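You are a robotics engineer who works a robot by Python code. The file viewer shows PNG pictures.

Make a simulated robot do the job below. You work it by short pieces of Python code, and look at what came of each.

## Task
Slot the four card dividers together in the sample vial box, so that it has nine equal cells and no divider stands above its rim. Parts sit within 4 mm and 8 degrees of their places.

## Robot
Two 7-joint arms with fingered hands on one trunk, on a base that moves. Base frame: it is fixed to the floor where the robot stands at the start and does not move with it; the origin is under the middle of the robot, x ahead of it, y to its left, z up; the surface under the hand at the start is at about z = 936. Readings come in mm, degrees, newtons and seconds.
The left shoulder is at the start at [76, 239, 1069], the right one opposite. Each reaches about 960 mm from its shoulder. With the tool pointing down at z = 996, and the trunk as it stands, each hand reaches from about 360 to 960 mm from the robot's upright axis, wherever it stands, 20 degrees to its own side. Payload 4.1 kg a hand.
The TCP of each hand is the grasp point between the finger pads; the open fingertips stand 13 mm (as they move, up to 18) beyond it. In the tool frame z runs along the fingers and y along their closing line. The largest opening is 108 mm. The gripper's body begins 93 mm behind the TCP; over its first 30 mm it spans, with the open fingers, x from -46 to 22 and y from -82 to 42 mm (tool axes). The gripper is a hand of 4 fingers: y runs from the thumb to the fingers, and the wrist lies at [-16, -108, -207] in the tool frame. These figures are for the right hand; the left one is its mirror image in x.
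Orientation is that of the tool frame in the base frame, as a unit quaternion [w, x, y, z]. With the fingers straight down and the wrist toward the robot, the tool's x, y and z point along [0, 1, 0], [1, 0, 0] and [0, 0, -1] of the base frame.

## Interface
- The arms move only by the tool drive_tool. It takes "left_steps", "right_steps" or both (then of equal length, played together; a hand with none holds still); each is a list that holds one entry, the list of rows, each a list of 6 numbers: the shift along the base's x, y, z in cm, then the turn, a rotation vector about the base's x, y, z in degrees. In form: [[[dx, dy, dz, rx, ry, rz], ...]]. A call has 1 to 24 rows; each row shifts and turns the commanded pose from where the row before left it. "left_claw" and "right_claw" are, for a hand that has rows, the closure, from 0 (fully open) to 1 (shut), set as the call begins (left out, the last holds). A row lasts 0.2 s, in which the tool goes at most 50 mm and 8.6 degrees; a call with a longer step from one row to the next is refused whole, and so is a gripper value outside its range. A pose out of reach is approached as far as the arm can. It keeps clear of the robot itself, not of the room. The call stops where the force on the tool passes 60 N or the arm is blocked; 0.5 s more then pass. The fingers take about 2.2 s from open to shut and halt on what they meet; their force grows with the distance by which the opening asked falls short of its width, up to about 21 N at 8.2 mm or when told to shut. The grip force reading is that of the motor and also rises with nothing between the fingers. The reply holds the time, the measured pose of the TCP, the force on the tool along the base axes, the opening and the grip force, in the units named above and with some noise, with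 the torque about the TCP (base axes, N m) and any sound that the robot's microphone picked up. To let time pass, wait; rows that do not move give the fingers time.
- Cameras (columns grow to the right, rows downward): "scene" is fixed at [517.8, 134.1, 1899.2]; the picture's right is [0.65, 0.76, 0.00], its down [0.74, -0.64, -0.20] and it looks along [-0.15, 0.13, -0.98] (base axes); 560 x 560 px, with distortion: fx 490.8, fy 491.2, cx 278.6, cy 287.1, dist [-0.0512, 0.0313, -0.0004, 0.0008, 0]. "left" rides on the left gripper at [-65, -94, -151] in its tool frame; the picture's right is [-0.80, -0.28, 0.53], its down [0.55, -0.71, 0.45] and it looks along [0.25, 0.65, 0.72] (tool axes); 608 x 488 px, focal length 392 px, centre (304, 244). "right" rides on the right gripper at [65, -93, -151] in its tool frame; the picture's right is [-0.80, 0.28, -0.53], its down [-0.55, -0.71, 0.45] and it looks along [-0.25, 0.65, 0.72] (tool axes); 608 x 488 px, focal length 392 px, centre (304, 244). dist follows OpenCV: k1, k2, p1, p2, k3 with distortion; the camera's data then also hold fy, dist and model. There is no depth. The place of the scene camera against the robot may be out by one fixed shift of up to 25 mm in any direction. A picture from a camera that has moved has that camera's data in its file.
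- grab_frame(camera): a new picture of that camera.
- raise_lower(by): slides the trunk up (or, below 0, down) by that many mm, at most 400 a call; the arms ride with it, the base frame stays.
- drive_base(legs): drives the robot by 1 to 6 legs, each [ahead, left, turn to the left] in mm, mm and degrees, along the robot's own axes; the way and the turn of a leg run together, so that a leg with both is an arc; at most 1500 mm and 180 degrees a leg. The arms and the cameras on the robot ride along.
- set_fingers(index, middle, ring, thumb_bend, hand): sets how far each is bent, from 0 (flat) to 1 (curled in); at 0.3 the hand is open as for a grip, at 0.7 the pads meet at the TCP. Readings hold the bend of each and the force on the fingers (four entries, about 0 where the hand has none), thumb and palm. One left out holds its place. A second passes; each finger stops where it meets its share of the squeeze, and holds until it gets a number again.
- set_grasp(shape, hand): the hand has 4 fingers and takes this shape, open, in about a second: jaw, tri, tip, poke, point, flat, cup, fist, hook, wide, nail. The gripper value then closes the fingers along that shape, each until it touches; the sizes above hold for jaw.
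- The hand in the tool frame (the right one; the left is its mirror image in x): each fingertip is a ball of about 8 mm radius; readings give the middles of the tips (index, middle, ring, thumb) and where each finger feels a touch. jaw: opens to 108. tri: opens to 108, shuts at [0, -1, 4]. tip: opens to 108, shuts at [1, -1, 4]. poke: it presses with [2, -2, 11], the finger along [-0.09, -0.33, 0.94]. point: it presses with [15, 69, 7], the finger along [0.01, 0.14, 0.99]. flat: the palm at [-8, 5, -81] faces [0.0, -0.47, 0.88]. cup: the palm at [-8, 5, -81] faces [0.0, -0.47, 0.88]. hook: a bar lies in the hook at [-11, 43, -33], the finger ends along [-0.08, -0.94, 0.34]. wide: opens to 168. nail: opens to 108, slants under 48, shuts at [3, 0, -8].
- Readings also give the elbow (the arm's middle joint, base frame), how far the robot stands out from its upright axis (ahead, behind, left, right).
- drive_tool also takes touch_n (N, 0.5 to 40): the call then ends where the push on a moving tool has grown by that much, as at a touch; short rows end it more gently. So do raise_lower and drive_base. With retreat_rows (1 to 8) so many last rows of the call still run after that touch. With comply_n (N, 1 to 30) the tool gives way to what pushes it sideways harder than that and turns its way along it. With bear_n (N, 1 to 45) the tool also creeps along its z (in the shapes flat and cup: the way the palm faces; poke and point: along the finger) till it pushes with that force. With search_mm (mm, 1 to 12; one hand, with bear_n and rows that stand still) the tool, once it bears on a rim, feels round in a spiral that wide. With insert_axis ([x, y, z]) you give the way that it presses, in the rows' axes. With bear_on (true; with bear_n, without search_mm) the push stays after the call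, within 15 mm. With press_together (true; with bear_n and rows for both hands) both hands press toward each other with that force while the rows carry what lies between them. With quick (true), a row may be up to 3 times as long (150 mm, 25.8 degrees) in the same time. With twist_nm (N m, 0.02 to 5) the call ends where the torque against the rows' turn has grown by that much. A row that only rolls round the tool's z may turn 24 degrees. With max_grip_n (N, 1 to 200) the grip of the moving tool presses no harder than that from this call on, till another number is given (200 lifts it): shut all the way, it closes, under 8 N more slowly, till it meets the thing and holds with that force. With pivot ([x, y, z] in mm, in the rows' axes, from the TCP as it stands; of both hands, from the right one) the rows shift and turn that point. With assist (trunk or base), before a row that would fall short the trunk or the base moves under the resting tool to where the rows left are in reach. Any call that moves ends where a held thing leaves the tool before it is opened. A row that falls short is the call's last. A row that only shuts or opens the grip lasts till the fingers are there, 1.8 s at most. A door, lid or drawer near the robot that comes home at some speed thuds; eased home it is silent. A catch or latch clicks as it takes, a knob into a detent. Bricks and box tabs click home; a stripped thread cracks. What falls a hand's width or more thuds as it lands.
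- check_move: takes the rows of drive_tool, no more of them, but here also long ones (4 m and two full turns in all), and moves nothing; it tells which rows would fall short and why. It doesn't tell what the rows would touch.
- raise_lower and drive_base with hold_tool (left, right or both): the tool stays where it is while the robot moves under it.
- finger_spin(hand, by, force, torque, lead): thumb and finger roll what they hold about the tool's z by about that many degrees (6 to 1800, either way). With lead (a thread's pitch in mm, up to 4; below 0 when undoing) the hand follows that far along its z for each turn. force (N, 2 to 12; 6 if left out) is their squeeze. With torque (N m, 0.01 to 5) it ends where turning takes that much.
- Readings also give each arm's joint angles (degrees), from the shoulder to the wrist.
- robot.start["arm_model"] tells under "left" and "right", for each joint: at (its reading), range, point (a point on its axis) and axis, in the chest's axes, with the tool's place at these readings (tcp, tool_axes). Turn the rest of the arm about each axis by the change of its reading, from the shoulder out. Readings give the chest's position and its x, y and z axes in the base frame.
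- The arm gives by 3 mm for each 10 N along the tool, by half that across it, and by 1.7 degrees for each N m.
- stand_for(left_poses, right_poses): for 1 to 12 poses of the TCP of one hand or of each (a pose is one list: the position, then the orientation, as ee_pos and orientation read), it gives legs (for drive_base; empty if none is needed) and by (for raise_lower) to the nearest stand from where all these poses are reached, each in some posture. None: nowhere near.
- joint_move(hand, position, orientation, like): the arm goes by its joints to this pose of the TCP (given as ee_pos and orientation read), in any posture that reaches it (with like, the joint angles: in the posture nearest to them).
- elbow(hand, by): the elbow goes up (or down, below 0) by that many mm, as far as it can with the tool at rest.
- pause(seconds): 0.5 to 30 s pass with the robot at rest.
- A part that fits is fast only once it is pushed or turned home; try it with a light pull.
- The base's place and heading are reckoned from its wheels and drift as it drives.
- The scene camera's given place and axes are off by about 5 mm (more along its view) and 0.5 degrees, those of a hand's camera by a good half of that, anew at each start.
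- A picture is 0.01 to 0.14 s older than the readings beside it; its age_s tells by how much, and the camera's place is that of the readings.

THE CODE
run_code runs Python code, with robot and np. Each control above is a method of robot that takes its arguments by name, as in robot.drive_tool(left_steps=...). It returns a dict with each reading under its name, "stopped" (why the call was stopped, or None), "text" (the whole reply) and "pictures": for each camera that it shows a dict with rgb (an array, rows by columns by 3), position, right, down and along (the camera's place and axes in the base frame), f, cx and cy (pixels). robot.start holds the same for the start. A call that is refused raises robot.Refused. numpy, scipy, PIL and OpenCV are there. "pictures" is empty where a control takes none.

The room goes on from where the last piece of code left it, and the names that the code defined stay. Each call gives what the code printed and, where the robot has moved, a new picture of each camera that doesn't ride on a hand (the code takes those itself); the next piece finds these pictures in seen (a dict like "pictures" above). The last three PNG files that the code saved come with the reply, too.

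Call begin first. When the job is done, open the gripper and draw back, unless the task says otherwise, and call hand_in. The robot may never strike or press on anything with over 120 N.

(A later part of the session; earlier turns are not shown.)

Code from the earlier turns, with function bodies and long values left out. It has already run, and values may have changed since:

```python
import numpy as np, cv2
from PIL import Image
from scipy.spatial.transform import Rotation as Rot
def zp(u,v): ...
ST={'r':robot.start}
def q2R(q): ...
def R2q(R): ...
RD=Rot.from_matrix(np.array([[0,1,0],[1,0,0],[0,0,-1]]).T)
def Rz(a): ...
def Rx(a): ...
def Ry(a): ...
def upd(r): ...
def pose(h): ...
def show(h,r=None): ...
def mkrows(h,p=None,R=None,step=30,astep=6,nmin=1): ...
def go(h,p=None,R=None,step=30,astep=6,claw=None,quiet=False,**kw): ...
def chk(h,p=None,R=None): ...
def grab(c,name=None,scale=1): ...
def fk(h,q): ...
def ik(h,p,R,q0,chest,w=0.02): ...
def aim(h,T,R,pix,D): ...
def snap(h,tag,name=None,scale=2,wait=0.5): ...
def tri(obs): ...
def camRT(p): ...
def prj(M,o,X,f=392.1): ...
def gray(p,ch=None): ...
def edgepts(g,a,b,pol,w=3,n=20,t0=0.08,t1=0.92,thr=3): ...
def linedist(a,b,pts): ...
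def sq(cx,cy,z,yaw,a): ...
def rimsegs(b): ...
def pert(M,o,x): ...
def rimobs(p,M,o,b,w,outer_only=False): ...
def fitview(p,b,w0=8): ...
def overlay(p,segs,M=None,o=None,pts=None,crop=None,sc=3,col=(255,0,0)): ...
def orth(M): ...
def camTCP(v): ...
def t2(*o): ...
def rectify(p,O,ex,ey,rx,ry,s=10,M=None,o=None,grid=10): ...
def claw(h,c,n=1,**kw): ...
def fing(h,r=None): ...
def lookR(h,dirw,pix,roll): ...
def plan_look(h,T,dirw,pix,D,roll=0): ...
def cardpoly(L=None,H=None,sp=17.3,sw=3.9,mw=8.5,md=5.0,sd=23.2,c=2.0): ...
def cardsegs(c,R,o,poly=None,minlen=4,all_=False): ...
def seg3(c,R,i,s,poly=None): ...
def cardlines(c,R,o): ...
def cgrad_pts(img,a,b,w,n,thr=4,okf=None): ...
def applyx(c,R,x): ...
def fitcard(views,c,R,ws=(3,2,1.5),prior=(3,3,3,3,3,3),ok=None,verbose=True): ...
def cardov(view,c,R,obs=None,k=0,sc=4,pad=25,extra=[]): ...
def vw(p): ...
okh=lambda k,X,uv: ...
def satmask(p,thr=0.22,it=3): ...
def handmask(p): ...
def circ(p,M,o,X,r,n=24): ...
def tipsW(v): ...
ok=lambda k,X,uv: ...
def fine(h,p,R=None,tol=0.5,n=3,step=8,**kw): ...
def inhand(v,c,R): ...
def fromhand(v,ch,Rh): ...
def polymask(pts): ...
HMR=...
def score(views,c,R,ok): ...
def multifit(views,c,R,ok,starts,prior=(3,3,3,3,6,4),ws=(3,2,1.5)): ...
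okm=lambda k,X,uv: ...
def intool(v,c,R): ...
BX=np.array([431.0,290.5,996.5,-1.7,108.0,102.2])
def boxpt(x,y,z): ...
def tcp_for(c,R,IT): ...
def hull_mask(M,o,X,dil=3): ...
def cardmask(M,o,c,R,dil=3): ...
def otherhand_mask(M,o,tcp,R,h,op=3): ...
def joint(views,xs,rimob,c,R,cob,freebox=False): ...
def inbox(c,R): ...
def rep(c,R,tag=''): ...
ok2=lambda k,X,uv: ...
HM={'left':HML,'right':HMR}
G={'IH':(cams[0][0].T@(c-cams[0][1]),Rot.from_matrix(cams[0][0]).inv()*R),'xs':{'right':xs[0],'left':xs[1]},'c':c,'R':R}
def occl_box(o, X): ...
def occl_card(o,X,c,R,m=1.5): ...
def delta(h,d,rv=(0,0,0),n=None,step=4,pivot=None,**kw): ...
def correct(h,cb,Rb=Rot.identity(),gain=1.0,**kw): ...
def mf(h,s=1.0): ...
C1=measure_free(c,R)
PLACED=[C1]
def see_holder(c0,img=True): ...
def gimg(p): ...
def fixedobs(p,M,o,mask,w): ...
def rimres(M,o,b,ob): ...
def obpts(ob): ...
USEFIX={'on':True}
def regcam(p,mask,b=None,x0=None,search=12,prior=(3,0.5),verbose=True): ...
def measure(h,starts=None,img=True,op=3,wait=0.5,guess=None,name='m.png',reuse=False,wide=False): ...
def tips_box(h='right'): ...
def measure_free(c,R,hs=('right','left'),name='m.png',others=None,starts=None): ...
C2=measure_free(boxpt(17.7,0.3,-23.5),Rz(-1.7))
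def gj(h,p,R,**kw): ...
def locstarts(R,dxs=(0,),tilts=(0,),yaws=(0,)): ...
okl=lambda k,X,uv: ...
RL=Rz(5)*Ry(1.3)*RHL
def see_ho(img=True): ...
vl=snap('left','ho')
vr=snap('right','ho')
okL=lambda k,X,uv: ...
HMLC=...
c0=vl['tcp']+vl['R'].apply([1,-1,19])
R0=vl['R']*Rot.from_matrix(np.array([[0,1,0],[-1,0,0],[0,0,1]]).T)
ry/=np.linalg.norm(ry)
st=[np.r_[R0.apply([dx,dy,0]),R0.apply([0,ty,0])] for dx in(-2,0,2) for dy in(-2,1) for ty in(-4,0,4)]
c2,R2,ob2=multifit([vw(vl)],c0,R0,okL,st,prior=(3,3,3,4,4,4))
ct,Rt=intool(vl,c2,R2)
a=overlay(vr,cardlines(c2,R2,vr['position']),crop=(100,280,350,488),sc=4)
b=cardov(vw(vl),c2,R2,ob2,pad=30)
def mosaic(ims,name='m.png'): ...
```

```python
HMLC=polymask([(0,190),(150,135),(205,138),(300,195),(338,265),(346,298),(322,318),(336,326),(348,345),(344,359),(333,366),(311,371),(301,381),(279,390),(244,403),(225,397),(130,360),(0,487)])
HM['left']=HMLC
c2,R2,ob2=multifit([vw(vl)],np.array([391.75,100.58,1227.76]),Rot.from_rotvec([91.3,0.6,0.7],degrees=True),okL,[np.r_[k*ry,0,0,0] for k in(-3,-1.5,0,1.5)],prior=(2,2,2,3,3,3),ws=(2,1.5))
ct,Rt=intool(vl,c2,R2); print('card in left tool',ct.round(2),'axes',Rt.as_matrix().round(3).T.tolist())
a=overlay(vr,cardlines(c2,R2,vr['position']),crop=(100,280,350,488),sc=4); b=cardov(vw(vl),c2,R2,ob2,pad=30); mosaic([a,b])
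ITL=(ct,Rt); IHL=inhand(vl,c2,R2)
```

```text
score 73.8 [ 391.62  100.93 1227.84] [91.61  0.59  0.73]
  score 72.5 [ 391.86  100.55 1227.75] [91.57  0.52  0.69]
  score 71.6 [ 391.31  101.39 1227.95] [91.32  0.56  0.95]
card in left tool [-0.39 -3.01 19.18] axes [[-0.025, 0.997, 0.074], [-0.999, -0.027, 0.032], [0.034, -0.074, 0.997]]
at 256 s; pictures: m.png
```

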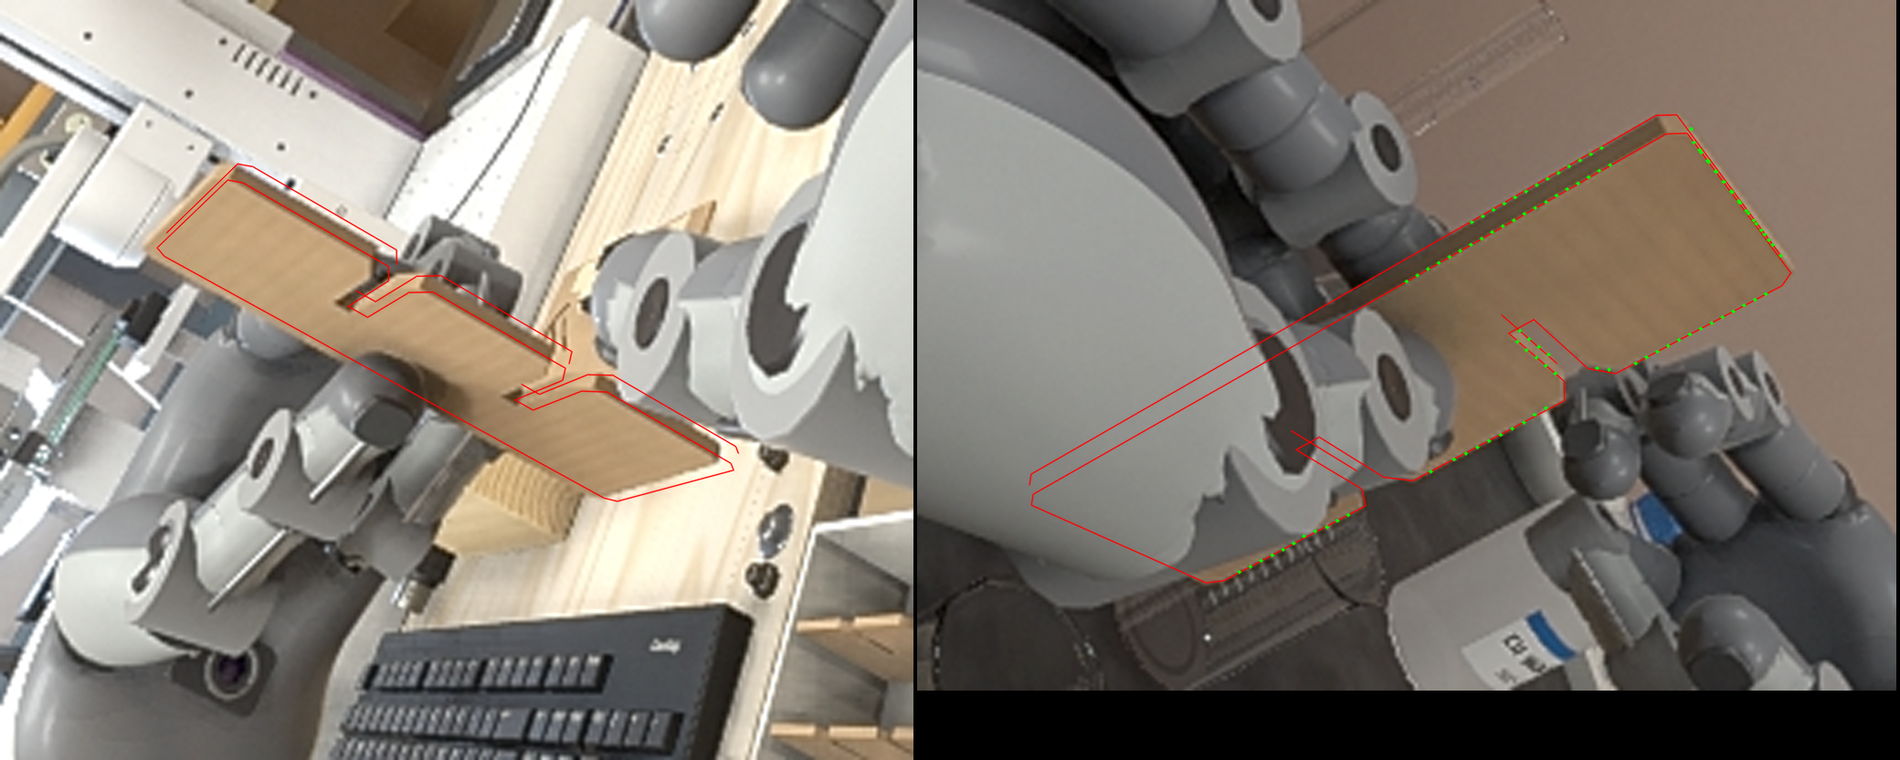

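```python
RU=Rot.from_matrix(np.array([[0,-1,0],[-1,0,0],[0,0,-1]]).T)
r=gj('right',[400,0,1230],Rx(45)*RD); r=gj('right',[400,10,1200],RD)
r=gj('left',[400,200,1230],RL,step=20)
r=gj('left',[420,250,1220],Rx(-45)*RD,astep=4,step=20); 
pt,Rt=tcp_for(boxpt(0.5,-17.6,22.5+15),Rz(-1.7)*RU,ITL); print(pt,(Rt*RD.inv()).as_rotvec(degrees=True))
chk('left',[pt[0],pt[1],1160],Rz(-45)*RD)
r=gj('left',[pt[0],pt[1],1180],Rz(-45)*RD,astep=4,step=20)
r=gj('left',[pt[0],pt[1],1130],Rt,astep=4,step=20); fing('left')
for d,roll in(([0.6,0.25,-0.7],0),([0.55,0.4,-0.7],0),([0.65,0.15,-0.65],0)): plan_look('right',boxpt(0,-10,5),d,(150,260),330,roll)
```

```text
right t 258.3 p [4.0080e+02 8.0000e-01 1.2307e+03] rv [45.1  0.2  0.2] F [0.0, 0.3, 0.2] T [0.04, 0.02, -0.02] w 25.0 gf 0.0 stop None
    [55.1, 69.2, -29.9, 132.2, 72.6, -61.6, 91.4] elbow [115.5, -416.3, 1221.7] chest z 1239.2
right t 260.5 p [ 398.7    8.4 1201.5] rv [-0.3  0.  -0.2] F [-0.3, 0.2, -0.3] T [-0.01, 0.02, 0.02] w 25.0 gf 0.0 stop None
    [82.5, 57.3, -53.8, 129.7, 68.3, -99.6, 85.0] elbow [211.4, -325.4, 1303.9] chest z 1239.2
left t 261.8 p [ 402.6  200.6 1231. ] rv [-89.8  -2.9   4.8] F [-0.5, -0.4, -0.3] T [0.02, 0.01, -0.02] w 0.1 gf 6.8 stop None
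    [29.7, 38.9, -20.0, 134.4, 39.8, -43.8, 111.2] elbow [92.9, 588.1, 994.9] chest z 1239.3
left t 264.7 p [ 417.1  250.4 1220.1] rv [-45.   -0.1   0.1] F [-0.2, 0.3, 0.7] T [0.0, -0.02, 0.01] w 0.1 gf 7.1 stop None
    [55.0, 63.3, -30.4, 129.9, 68.2, -64.8, 91.1] elbow [142.7, 664.2, 1195.8] chest z 1239.3
[ 432.01366658  271.29813262 1053.3296805 ] [ -4.8398164   -1.78552264 -90.16489211]
every row is in reach
left fingertips at the last pose, as now bent (base frame): [[430.0, 260.0, 1155.0], [444.0, 272.0, 1155.0], [448.0, 293.0, 1230.0], [426.0, 276.0, 1156.0]]
left t 268.4 p [ 432.8  269.9 1178.7] rv [ -0.4  -0.1 -45.2] F [-0.4, 0.7, -0.4] T [-0.01, -0.02, 0.0] w 0.1 gf 6.6 stop None
    [71.0, 60.1, -43.0, 118.7, 82.0, -76.4, 27.7] elbow [187.0, 624.7, 1254.1] chest z 1239.2
left t 271.3 p [ 429.6  270.8 1129.9] rv [ -5.   -1.9 -90.3] F [0.5, 0.7, 0.0] T [0.03, -0.02, -0.01] w 0.4 gf 6.8 stop None
    [65.7, 53.6, -36.9, 101.7, 109.4, -80.8, -29.4] elbow [204.4, 604.3, 1210.3] chest z 1241.2
left tri w 0.4 gf 6.8 tips [[-9.6, 6.2, 4.0], [9.6, 7.0, 3.7], [27.1, -4.8, -70.7], [-1.3, -8.7, 3.0]] bend [0.7, 0.7, 1.0, 0.69] ff [3.2, 2.6, 0.1, 0.1, 5.8, 0.0]
[ 364.  174. 1119.] [  3. -14.  18.] [ 78.  37. -70. 133.  35. -93.  90.] 0.0 elbow [ 267. -224. 1224.] wrist [ 222.  107. 1292.]
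[ 388.  160. 1117.] [  6. -15.  31.] [ 72.  44. -65. 131.  36. -76.  73.] 0.0 elbow [ 246. -271. 1204.] wrist [ 262.   60. 1286.]
[ 342.  186. 1114.] [  3. -17.   8.] [  81.   32.  -75.  135.   32. -106.  103.] 0.0 elbow [ 279. -182. 1229.] wrist [ 182.  141. 1279.]
at 271 s; pictures: scene
```

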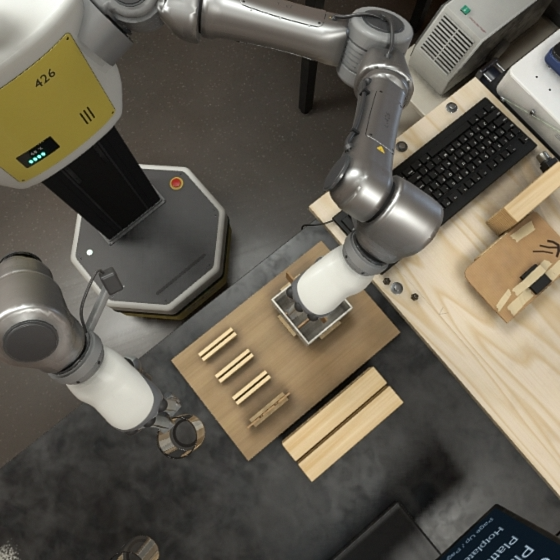

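```python
r=gj('left',pt+[0,3,3],Rt,step=10)
r=claw('right',0.9)
PO,RO=plan_look('right',boxpt(0,-10,5),[0.6,0.3,-0.7],(150,260),335,0)
r=gj('right',PO+[0,-40,30],RO,step=20); r=gj('right',PO,RO,step=12)
HM['right']=HMR|polymask([(330,190),(276,270),(276,300),(300,322),(325,322),(400,200)])|polymask([(262,330),(262,385),(380,420),(330,320)])
G['IH']=IHL; G['xs']['left']=np.array([0,-1.5,4,-0.2,0.1,0.2]); G['xs']['right']=np.array([0,3.5,2,-0.1,0.2,-0.2])
c,R=measure('left',wide=True)
```

```text
left t 273.4 p [ 433.3  273.3 1056. ] rv [ -4.5  -1.6 -90.2] F [-0.3, -0.6, 0.0] T [0.0, -0.04, 0.01] w 0.0 gf 7.5 stop None
    [60.5, 52.8, -40.5, 102.3, 105.2, -76.1, -33.3] elbow [192.2, 609.0, 1177.6] chest z 1237.1
[ 367.  168. 1121.] [  4. -15.  22.] [ 76.  40. -68. 134.  35. -89.  85.] 0.0 elbow [ 261. -242. 1216.] wrist [ 227.   90. 1292.]
right t 277.7 p [ 365.7  127.  1152.1] rv [  4.2 -14.7  21.7] F [-0.9, 0.6, -0.2] T [0.0, -0.02, -0.01] w 13.2 gf 0.0 stop None
    [76.0, 47.4, -62.1, 138.9, 40.7, -88.2, 82.6] elbow [241.1, -280.3, 1234.5] chest z 1237.3
right t 279.9 p [ 367.4  169.4 1120.5] rv [  4.4 -14.7  21.7] F [-0.6, -0.6, -0.2] T [-0.01, 0.02, 0.0] w 13.2 gf 0.0 stop None
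    [75.5, 39.9, -67.5, 134.8, 34.1, -89.4, 85.1] elbow [258.2, -239.8, 1218.4] chest z 1239.8
cam left [-0.21 -2.75  3.58 -0.11  0.02  0.2 ] scores [210, 210, 210, 210, 210, 47]
cam right [-1.07  3.46  1.59 -0.12  0.3  -0.13] scores [218, 218, 218, 218, 218, 218]
  score 105.5 [ 430.83  274.47 1038.18] [-124.99  129.12    1.54]
  score 105.2 [ 430.73  274.51 1038.24] [-125.05  128.96    1.36]
  score 105.2 [ 430.71  274.51 1038.27] [-125.    128.92    1.29]
med 0.08 in box: c [  0.31 -16.01  41.69] rot [-126.89  127.3     1.52] 
   corners [[50.5, -16.5, 63.7], [-49.5, -16.2, 64.6], [50.1, -15.8, 18.8], [-49.9, -15.5, 19.6]]
left tri w 0.7 gf 7.1 tips [[-9.6, 6.2, 4.0], [9.6, 7.0, 3.7], [27.1, -4.8, -70.7], [-1.3, -8.7, 3.0]] bend [0.7, 0.7, 1.0, 0.69] ff [3.5, 2.8, 0.0, 0.0, 6.2, 0.0]
at 280 s; pictures: scene, m.png
```

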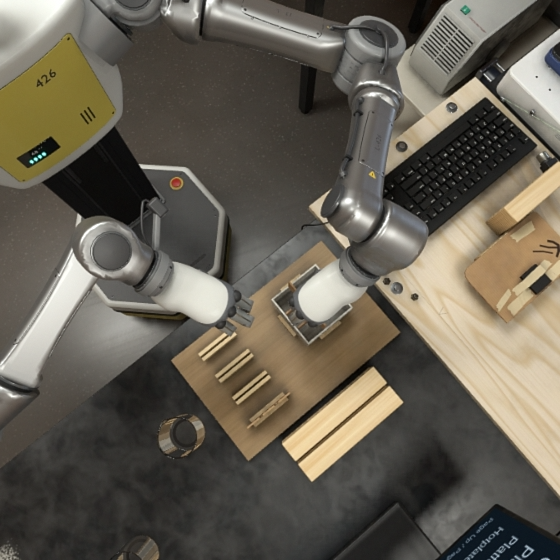

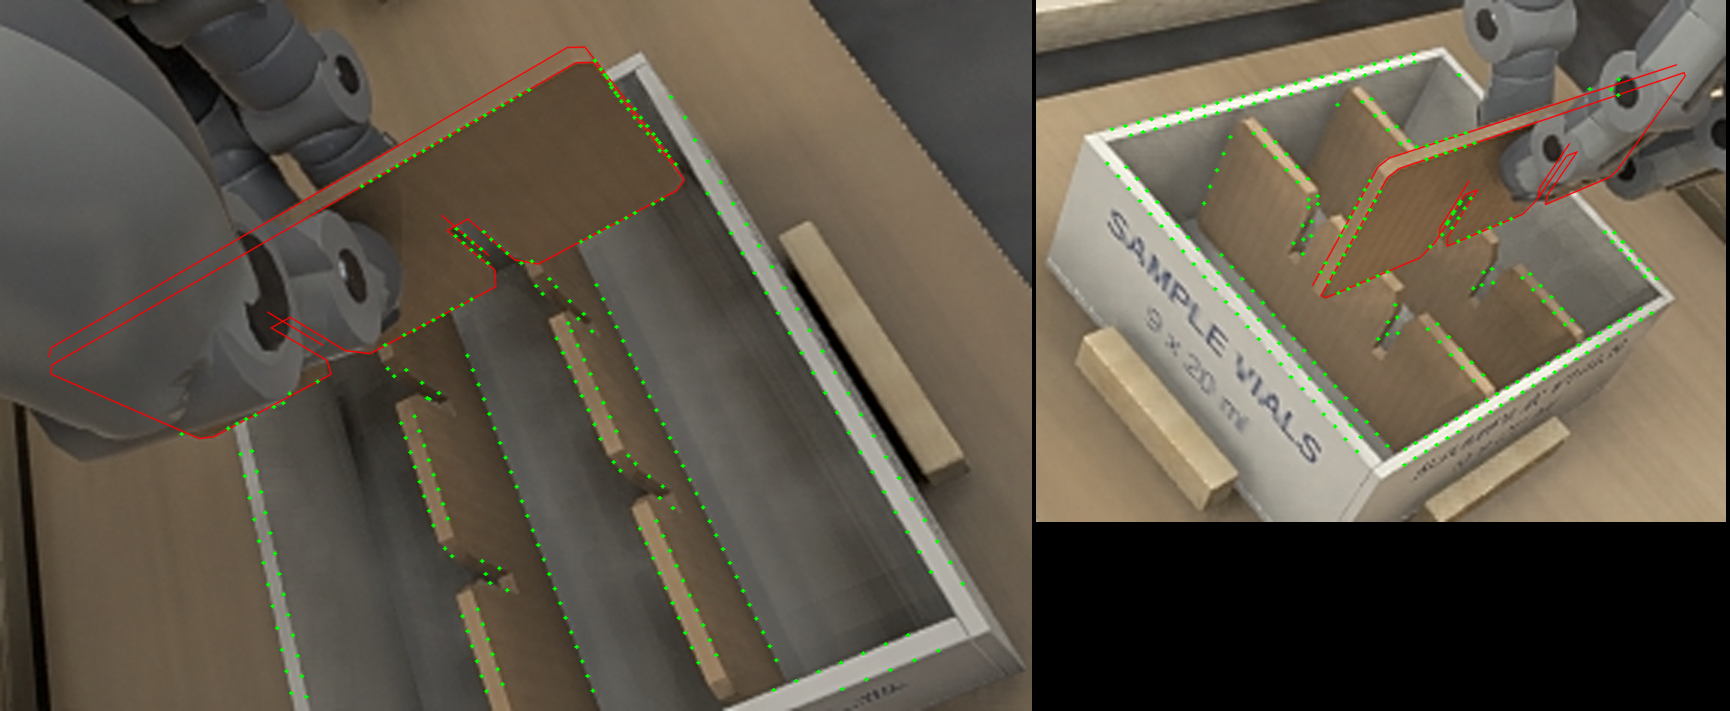

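```python
def rep(c,R,tag=''):
    cb,Rb=inbox(c,R); ends=cb+Rb.apply([[0,-50,-22.5],[0,50,-22.5],[0,-50,22.5],[0,50,22.5]])
    up=Rb.apply([0,0,1])[2]>0
    print(tag,'in box: c',cb.round(2),'rot',(Rb if up else Rb*RU.inv()).as_rotvec(degrees=True).round(2),'\n   corners',ends.round(1).tolist())
    if not up: print('   slot mouths',(cb+Rb.apply([[0,17.4,22.5],[0,-17.4,22.5]])).round(1).tolist())
SU=[[0]*6,[0,0,0,1.5,0,1],[0,0,0,-1.5,0,-1]]
r=correct('left',[0.5,-17.6,22.5+3],Rz(0.6)*RU,step=3)
c,R=measure('left',starts=SU)
```

```text
move [  0.04  -1.32 -16.13] [-0.88 -0.48  0.78]
left t 282.3 p [ 433.8  273.4 1041.1] rv [ -4.8  -2.8 -89.6] F [0.3, -0.6, 0.4] T [0.04, -0.02, 0.03] w 0.2 gf 7.5 stop None
cam left [ 0.85 -2.21  3.36 -0.08 -0.03  0.19] scores [204, 203, 202, 202, 202, 38]
cam right [-0.99  3.15  1.44 -0.17  0.3  -0.16] scores [196, 196, 196, 196, 196, 196]
  score 100.6 [ 430.67  273.86 1022.63] [-126.3   127.9    -1.19]
  score 100.4 [ 430.7   273.81 1022.54] [-126.27  128.08   -1.  ]
  score 99.9 [ 430.72  273.75 1022.44] [-126.23  128.25   -0.8 ]
med 0.09 in box: c [  0.2  -16.65  26.11] rot [-0.41 -0.65  0.94] 
   corners [[49.9, -15.7, 49.2], [-50.0, -17.3, 48.0], [50.4, -16.0, 4.2], [-49.5, -17.6, 3.0]]
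   slot mouths [[-16.9, -17.1, 3.4], [17.8, -16.5, 3.8]]
left tri w 0.2 gf 7.1 tips [[-9.6, 6.2, 4.0], [9.6, 7.0, 3.7], [27.1, -4.8, -70.7], [-1.3, -8.7, 3.0]] bend [0.7, 0.7, 1.0, 0.69] ff [3.5, 2.7, 0.0, 0.0, 6.2, 0.0]
at 283 s; pictures: scene, m.png
```

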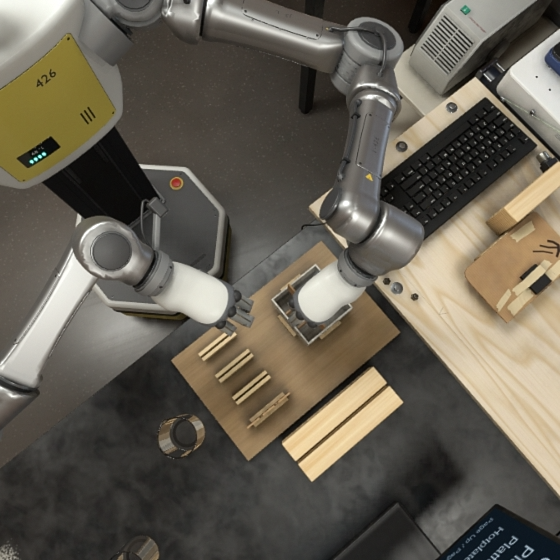

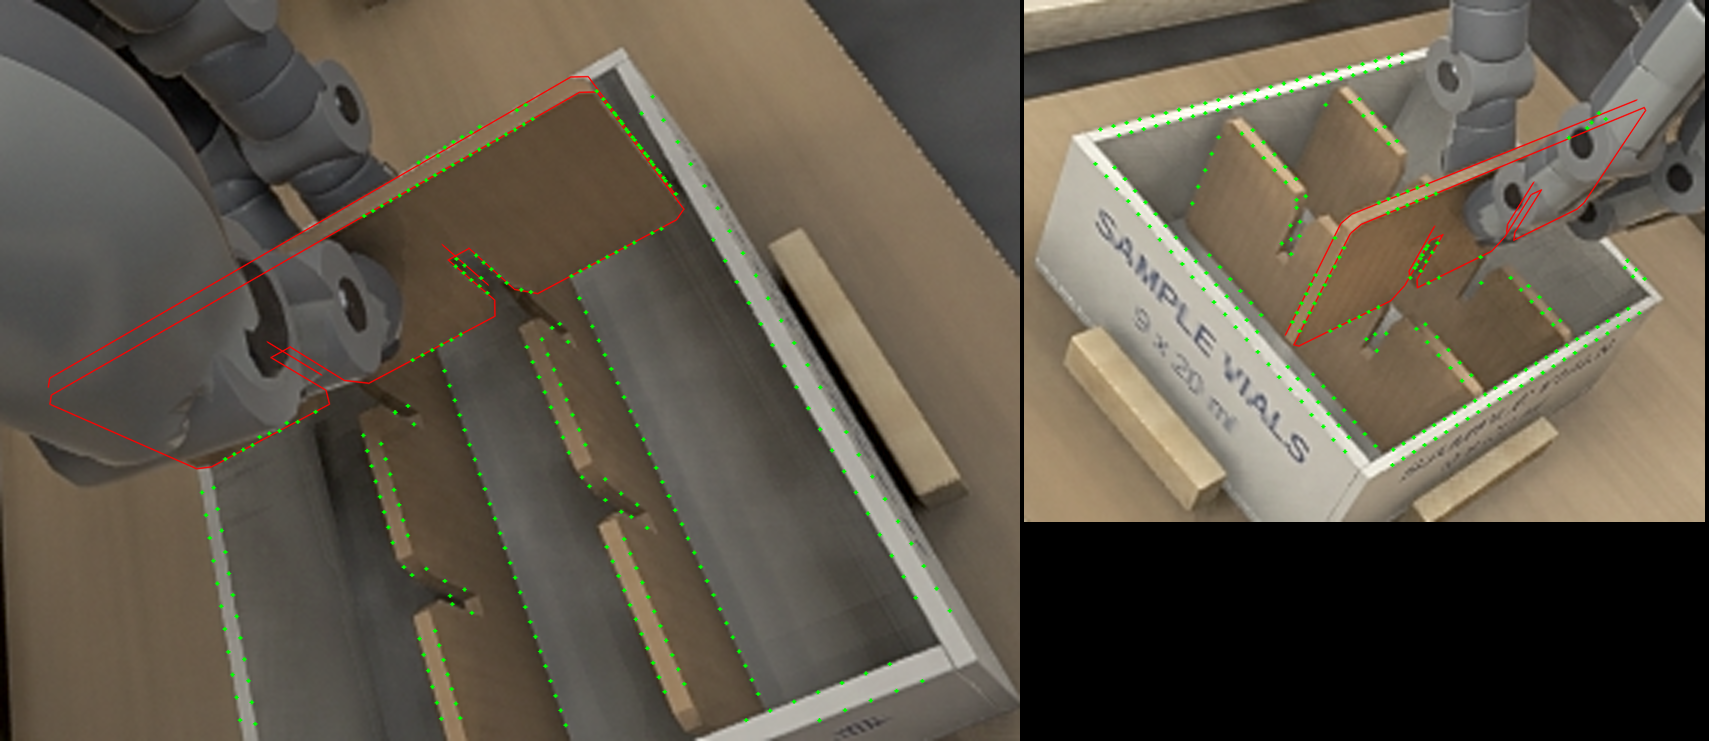

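```python
r=delta('left',[0.1,-0.6,-2],n=3)
r=delta('left',[0,0,-11],step=1,touch_n=2.5); mf('left')
c,R=measure('left',starts=SU)
```

```text
left t 283.9 p [ 434.1  272.1 1038.9] rv [ -4.8  -2.8 -89.6] F [0.4, -1.0, 0.4] T [-0.01, 0.0, 0.01] w 0.5 gf 7.2 stop None
left t 286.8 p [ 432.2  273.4 1027. ] rv [ -4.8  -2.8 -89.6] F [0.0, -0.6, 0.5] T [-0.01, 0.02, 0.01] w 0.0 gf 7.1 stop None
meanF [-0.01, -0.23, -0.11] p [432.2, 273.4, 1027.1]
cam left [ 0.23 -3.12  4.41 -0.26  0.07  0.31] scores [217, 217, 217, 201, 83, 48]
cam right [-0.83  3.29  1.56 -0.15  0.28 -0.14] scores [179, 179, 179, 179, 179, 179]
  score 107.8 [ 430.61  273.68 1010.66] [-126.13  127.8    -0.18]
  score 107.8 [ 430.61  273.7  1010.69] [-126.13  127.73   -0.24]
  score 107.7 [ 430.61  273.69 1010.68] [-126.14  127.76   -0.22]
med 0.09 in box: c [  0.14 -16.87  14.08] rot [ 0.26 -0.35  0.9 ] 
   corners [[50.0, -16.2, 36.9], [-50.0, -17.8, 36.3], [50.3, -16.0, -8.1], [-49.7, -17.6, -8.7]]
   slot mouths [[-17.1, -17.0, -8.5], [17.7, -16.5, -8.3]]
left tri w 0.6 gf 6.9 tips [[-9.6, 6.2, 4.0], [9.6, 7.0, 3.7], [27.1, -4.8, -70.7], [-1.3, -8.7, 3.0]] bend [0.7, 0.7, 1.0, 0.69] ff [3.6, 2.7, 0.0, 0.1, 6.2, 0.0]
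at 288 s; pictures: scene, m.png
```

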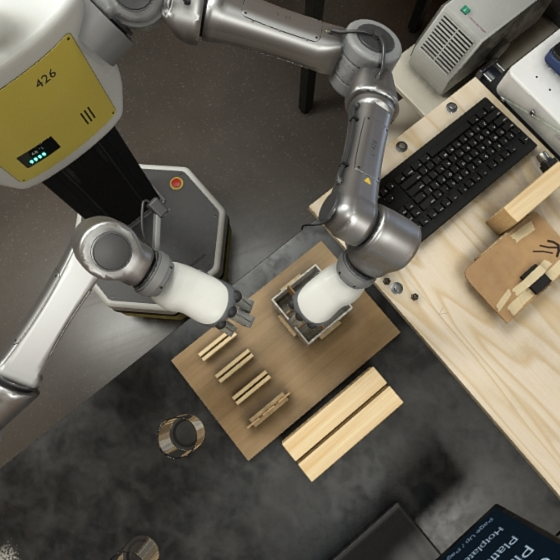

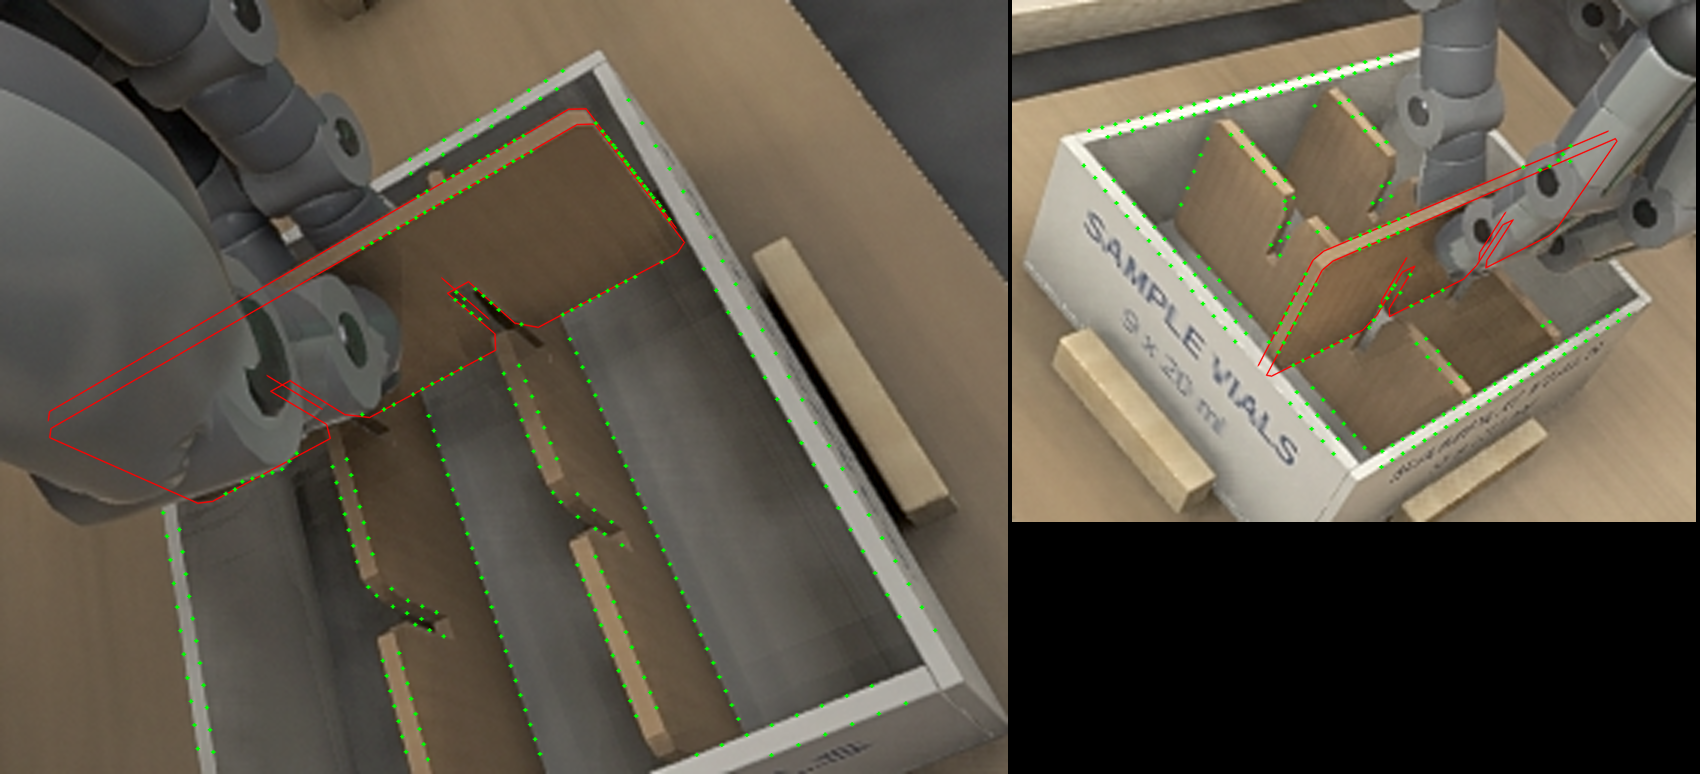

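```python
r=delta('left',[0.2,-0.4,-11],step=1,touch_n=2.5)
if not r['stopped']: r=delta('left',[0,0,-11],step=1,touch_n=2.5)
mf('left')
c,R=measure('left',starts=SU)
```

```text
left t 291.2 p [ 432.7  275.1 1015.9] rv [ -4.8  -2.8 -89.6] F [0.0, -0.3, 0.2] T [-0.01, 0.02, 0.01] w 0.1 gf 6.6 stop None
left t 293.9 p [ 433.6  272.6 1005.2] rv [ -4.8  -2.8 -89.6] F [-0.1, 0.2, -1.0] T [-0.03, -0.02, -0.02] w 0.6 gf 6.7 stop None
meanF [-0.22, -0.16, -0.43] p [433.5, 272.7, 1005.4]
cam left [ 0.06 -1.9   4.67 -0.16  0.05  0.48] scores [148, 148, 148, 147, 80, 37]
cam right [-1.85  3.9   1.51 -0.1   0.43 -0.01] scores [146, 146, 146, 146, 146, 146]
  score 72.5 [431.21 273.13 987.25] [-125.98  128.33   -0.13]
  score 71.6 [431.26 273.2  987.38] [-125.99  128.07   -0.38]
  score 71.6 [431.27 273.21 987.39] [-125.99  128.04   -0.4 ]
med 0.12 in box: c [  0.76 -17.34  -9.26] rot [ 0.07 -0.14  0.65] 
   corners [[50.7, -16.8, 13.4], [-49.3, -17.9, 13.1], [50.8, -16.8, -31.6], [-49.2, -17.9, -31.9]]
   slot mouths [[-16.6, -17.5, -31.8], [18.2, -17.1, -31.7]]
left tri w 0.0 gf 7.4 tips [[-9.6, 6.2, 4.0], [9.6, 7.0, 3.7], [27.1, -4.8, -70.7], [-1.3, -8.7, 3.0]] bend [0.7, 0.7, 1.0, 0.69] ff [3.5, 2.5, 0.0, 0.0, 6.2, 0.0]
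at 295 s; pictures: scene, m.png
```

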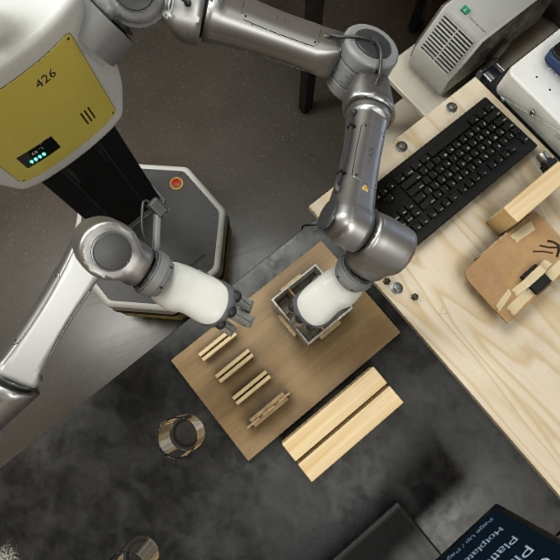

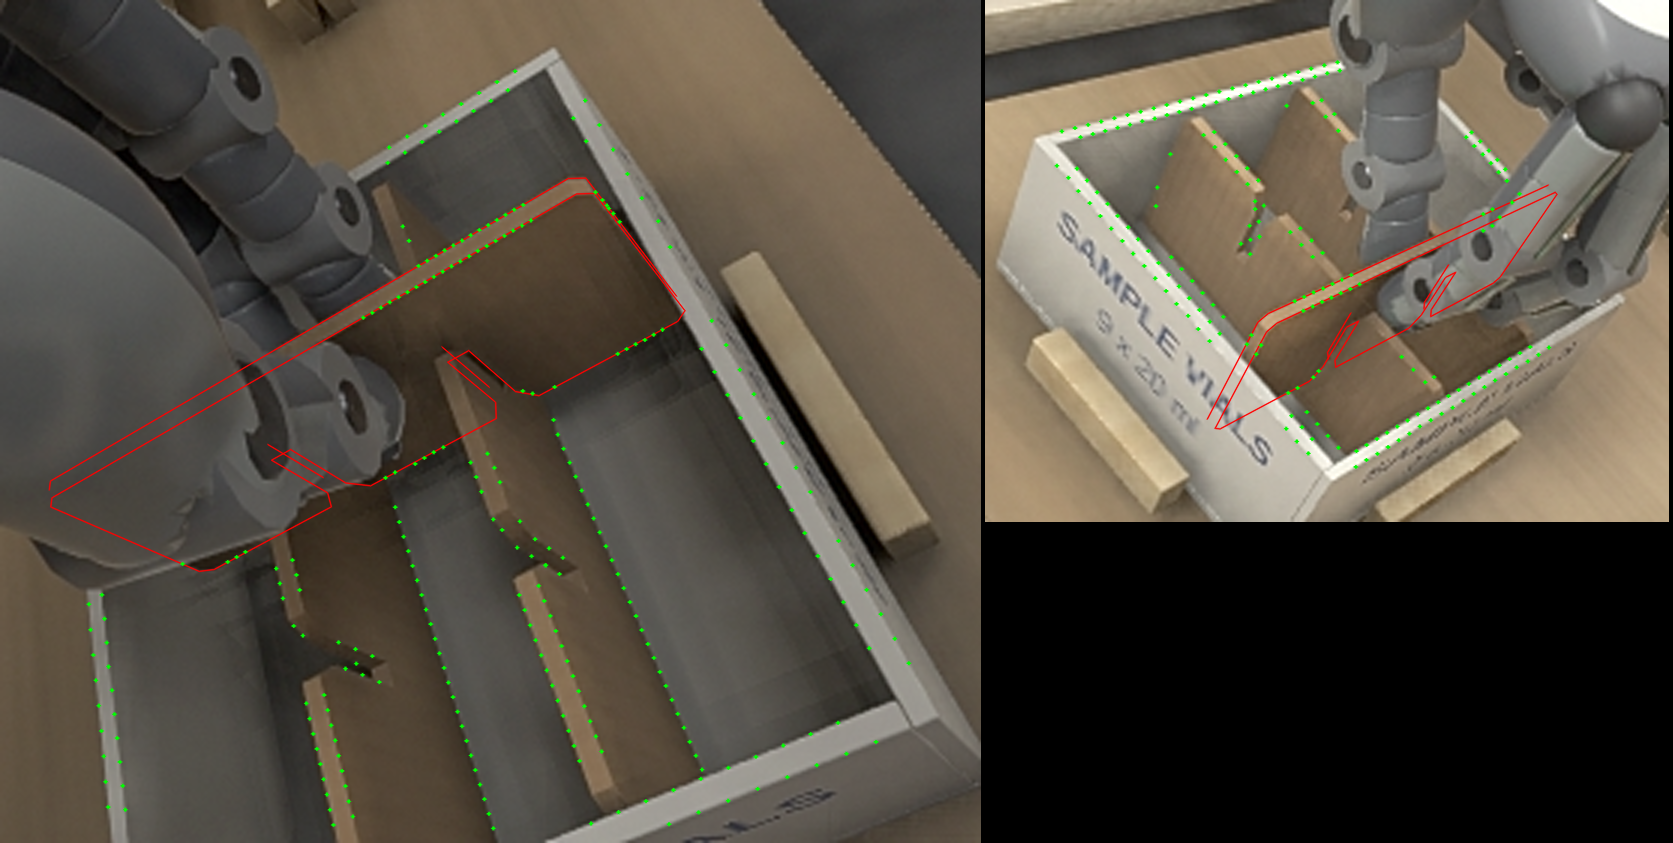

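```python
r=delta('left',[0,0,-6],step=0.7,touch_n=1.5); mf('left'); fing('left'); print(ST['r'].get('left_touch'))
c,R=measure('left',starts=[[0]*6],img=False)
r=claw('left',1.0,3,max_grip_n=1.5); r=claw('left',0.92,3); print([l for l in r['text'].split('\n') if 'sound' in l or 'hear' in l]); fing('left'); mf('left')
c,R=measure('left',starts=[[0]*6],guess=(boxpt(0.6,-17.4,-23.5),Rz(-1.7+0.6)*RU),op=9)
```

```text
left t 297.7 p [433.7 273.3 999.4] rv [ -4.8  -2.8 -89.6] F [0.2, -0.2, 0.1] T [0.0, 0.0, 0.01] w 0.0 gf 7.1 stop None
meanF [0.02, -0.25, -0.09] p [433.6, 273.3, 999.5]
left tri w 0.7 gf 7.1 tips [[-9.6, 6.2, 4.0], [9.6, 7.0, 3.7], [27.1, -4.8, -70.7], [-1.3, -8.7, 3.0]] bend [0.7, 0.7, 1.0, 0.69] ff [3.4, 2.6, 0.0, 0.1, 6.2, 0.1]
[[-8.9, 0.1, 3.5], [10.2, 0.6, 3.9], None, [-0.8, -2.5, 2.9]]
cam left [ 6.06 -3.1   2.94  0.14 -1.2   1.59] scores [113, 107, 94, 90, 79, 27]
cam right [-1.91  3.37  1.11 -0.16  0.48 -0.07] scores [116, 116, 116, 116, 116, 116]
  score 65.2 [429.95 273.78 982.58] [-125.1   127.44   -3.49]
med 0.12 in box: c [ -0.55 -16.73 -13.92] rot [-0.56 -2.58  0.65] 
   corners [[48.4, -15.9, 10.8], [-51.5, -17.1, 6.3], [50.4, -16.4, -34.1], [-49.5, -17.5, -38.6]]
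   slot mouths [[-16.9, -17.1, -37.2], [17.8, -16.7, -35.6]]
left tri w 0.6 gf 7.3 tips [[-9.6, 6.2, 4.0], [9.6, 7.0, 3.7], [27.1, -4.8, -70.7], [-1.3, -8.7, 3.0]] bend [0.7, 0.7, 1.0, 0.69] ff [3.4, 2.7, 0.0, 0.0, 6.0, 0.1]
[]
left tri w 7.7 gf 0.0 tips [[-9.6, 11.9, 5.3], [8.9, 12.0, 3.8], [26.8, -8.1, -59.9], [-0.5, -13.3, 3.1]] bend [0.66, 0.67, 0.95, 0.67] ff [0.0, 0.1, 0.0, 0.1, 0.0, 0.0]
meanF [-0.04, -0.1, 0.24] p [433.6, 273.3, 999.6]
cam left [-0.87 -3.87  3.26 -0.45  0.39  0.22] scores [102, 98, 97, 67, 59, 46]
cam right [-0.24  1.24  0.95 -0.43  0.22 -0.35] scores [118, 118, 118, 118, 118, 118]
  score 67.8 [431.3  273.37 973.08] [-123.01  130.92    0.4 ]
med 0.10 in box: c [  0.42 -17.18 -23.42] rot [ 0.31 -0.14 -1.9 ] 
   corners [[50.3, -19.0, -0.8], [-49.6, -15.6, -1.0], [50.4, -18.7, -45.8], [-49.5, -15.4, -46.0]]
   slot mouths [[-16.9, -16.5, -46.0], [17.9, -17.6, -45.9]]
left tri w 7.7 gf 0.1 tips [[-9.6, 11.9, 5.3], [8.9, 12.0, 3.8], [26.8, -8.1, -59.9], [-0.5, -13.3, 3.1]] bend [0.66, 0.67, 0.95, 0.67] ff [0.1, 0.0, 0.0, 0.0, 0.0, 0.0]
at 303 s; pictures: scene, m.png
```

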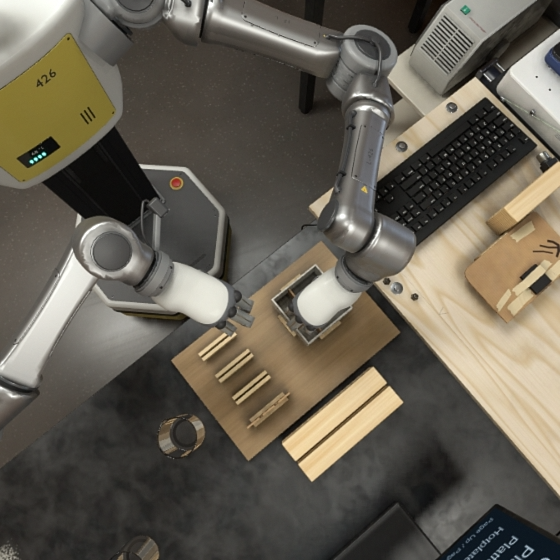

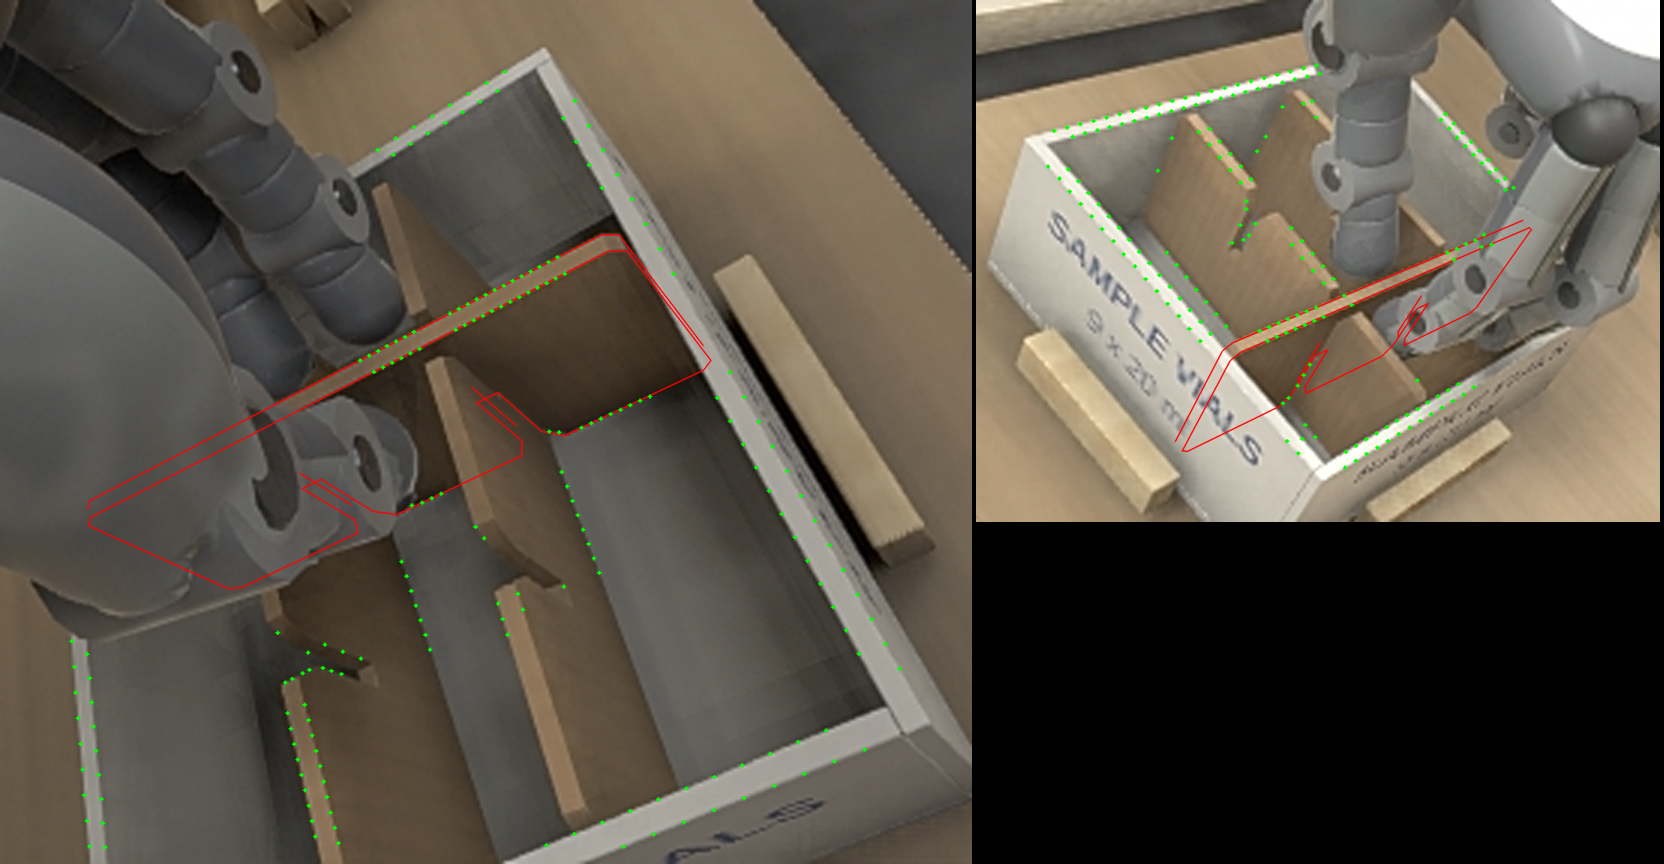

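```python
r=delta('left',[0,0,20],step=3); r=delta('left',[20,10,55],step=10)
def survey(cards,hs=('left','right'),name='m.png',sts=None):
    upd(robot.pause(seconds=0.5)); USEFIX['on']=False; views=[]; mk=[]; obs=[]
    for h in hs:
        oh='left' if h=='right' else 'right'
        v=dict(grab(h)); v['h']=h; M,o=pert(*camRT(v),G['xs'][h]); m=HM[h]|otherhand_mask(M,o,*pose(oh),oh,15)
        x,ob=regcam(v,m,x0=G['xs'][h],search=8); G['xs'][h]=x; views.append((v,*pert(*camRT(v),x))); mk.append(m); obs.append(ob)
    USEFIX['on']=True; cards=list(cards); allob=[]
    for j in range(len(cards)):
        ok=lambda k,X,uv: not mk[k][int(uv[1]),int(uv[0])] and not occl_box(views[k][2],X) and not any(occl_card(views[k][2],X,*P,m=1.0) for jj,P in enumerate(cards) if jj!=j)
        c,R=cards[j]; st=[np.r_[R.apply([dx,0,0]),0,0,yz] for dx in(-1.2,0,1.2) for yz in(-1.5,0,1.5)]
        c,R,ob=multifit(views,c,R,ok,st,prior=(2,2,2,2,2,3),ws=(2,1.5)); cards[j]=(c,R); rep(c,R,'card %d'%j); allob+=ob
    ims=[]
    for k,(p,M,o) in enumerate(views):
        uv=prj(M,o,np.vstack(rimsegs(BX))); x0,y0=np.maximum(uv.min(0)-15,0).astype(int); x1_,y1=np.minimum(uv.max(0)+15,[608,488]).astype(int)
        ims.append(overlay(p,[],M,o,pts=np.vstack([q[3] for q in allob if q[0]==k]+obpts(obs[k])),crop=(x0,y0,x1_,y1),sc=max(3,int(950/max(x1_-x0,y1-y0)))))
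    mosaic(ims,name); return cards
PLACED[:]=survey([C1,C2,(c,R)])
```

```text
left t 305.1 p [ 433.5  274.4 1018.6] rv [ -4.8  -2.8 -89.6] F [1.2, -0.7, 0.5] T [0.02, 0.02, 0.03] w 7.7 gf 0.0 stop None
left t 306.7 p [ 452.2  282.9 1074. ] rv [ -4.8  -2.8 -89.6] F [0.2, 0.3, -0.8] T [0.0, -0.02, -0.05] w 7.7 gf 0.1 stop None
cam left [-0.18 -3.63  5.15 -0.1   0.18  0.34] scores [153, 153, 153, 153, 153, 153]
cam right [-0.9   2.65  1.24 -0.28  0.29 -0.14] scores [181, 181, 181, 181, 181, 181]
  score 169.0 [415.07 291.82 972.98] [ 0.02  0.12 -4.05]
  score 168.9 [415.07 291.84 972.97] [ 0.02  0.12 -4.05]
  score 168.9 [415.07 291.85 972.97] [ 0.02  0.12 -4.05]
card 0 in box: c [-15.97   0.84 -23.52] rot [ 0.01  0.12 -2.35] 
   corners [[-18.1, -49.1, -46.0], [-14.0, 50.8, -46.0], [-18.0, -49.1, -1.0], [-13.9, 50.8, -1.0]]
  score 155.1 [448.15 289.53 973.02] [-0.01  0.66 -0.13]
  score 155.1 [448.15 289.53 973.02] [-0.01  0.66 -0.13]
  score 155.1 [448.15 289.53 973.02] [-0.01  0.66 -0.13]
card 1 in box: c [ 17.17  -0.46 -23.48] rot [-0.02  0.66  1.57] 
   corners [[18.3, -50.4, -46.0], [15.5, 49.5, -46.0], [18.8, -50.4, -1.0], [16.1, 49.5, -1.0]]
  score 146.6 [430.74 273.17 973.01] [-122.95  131.34    0.16]
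  score 146.6 [430.74 273.17 973.01] [-122.95  131.33    0.15]
  score 146.6 [430.74 273.17 973.01] [-122.95  131.33    0.15]
card 2 in box: c [  0.26 -17.33 -23.49] rot [ 0.14  0.01 -2.08] 
   corners [[50.2, -19.2, -1.0], [-49.7, -15.6, -1.0], [50.2, -19.1, -46.0], [-49.7, -15.5, -46.0]]
   slot mouths [[-17.1, -16.6, -46.0], [17.6, -17.9, -46.0]]
at 307 s; pictures: scene, m.png
```

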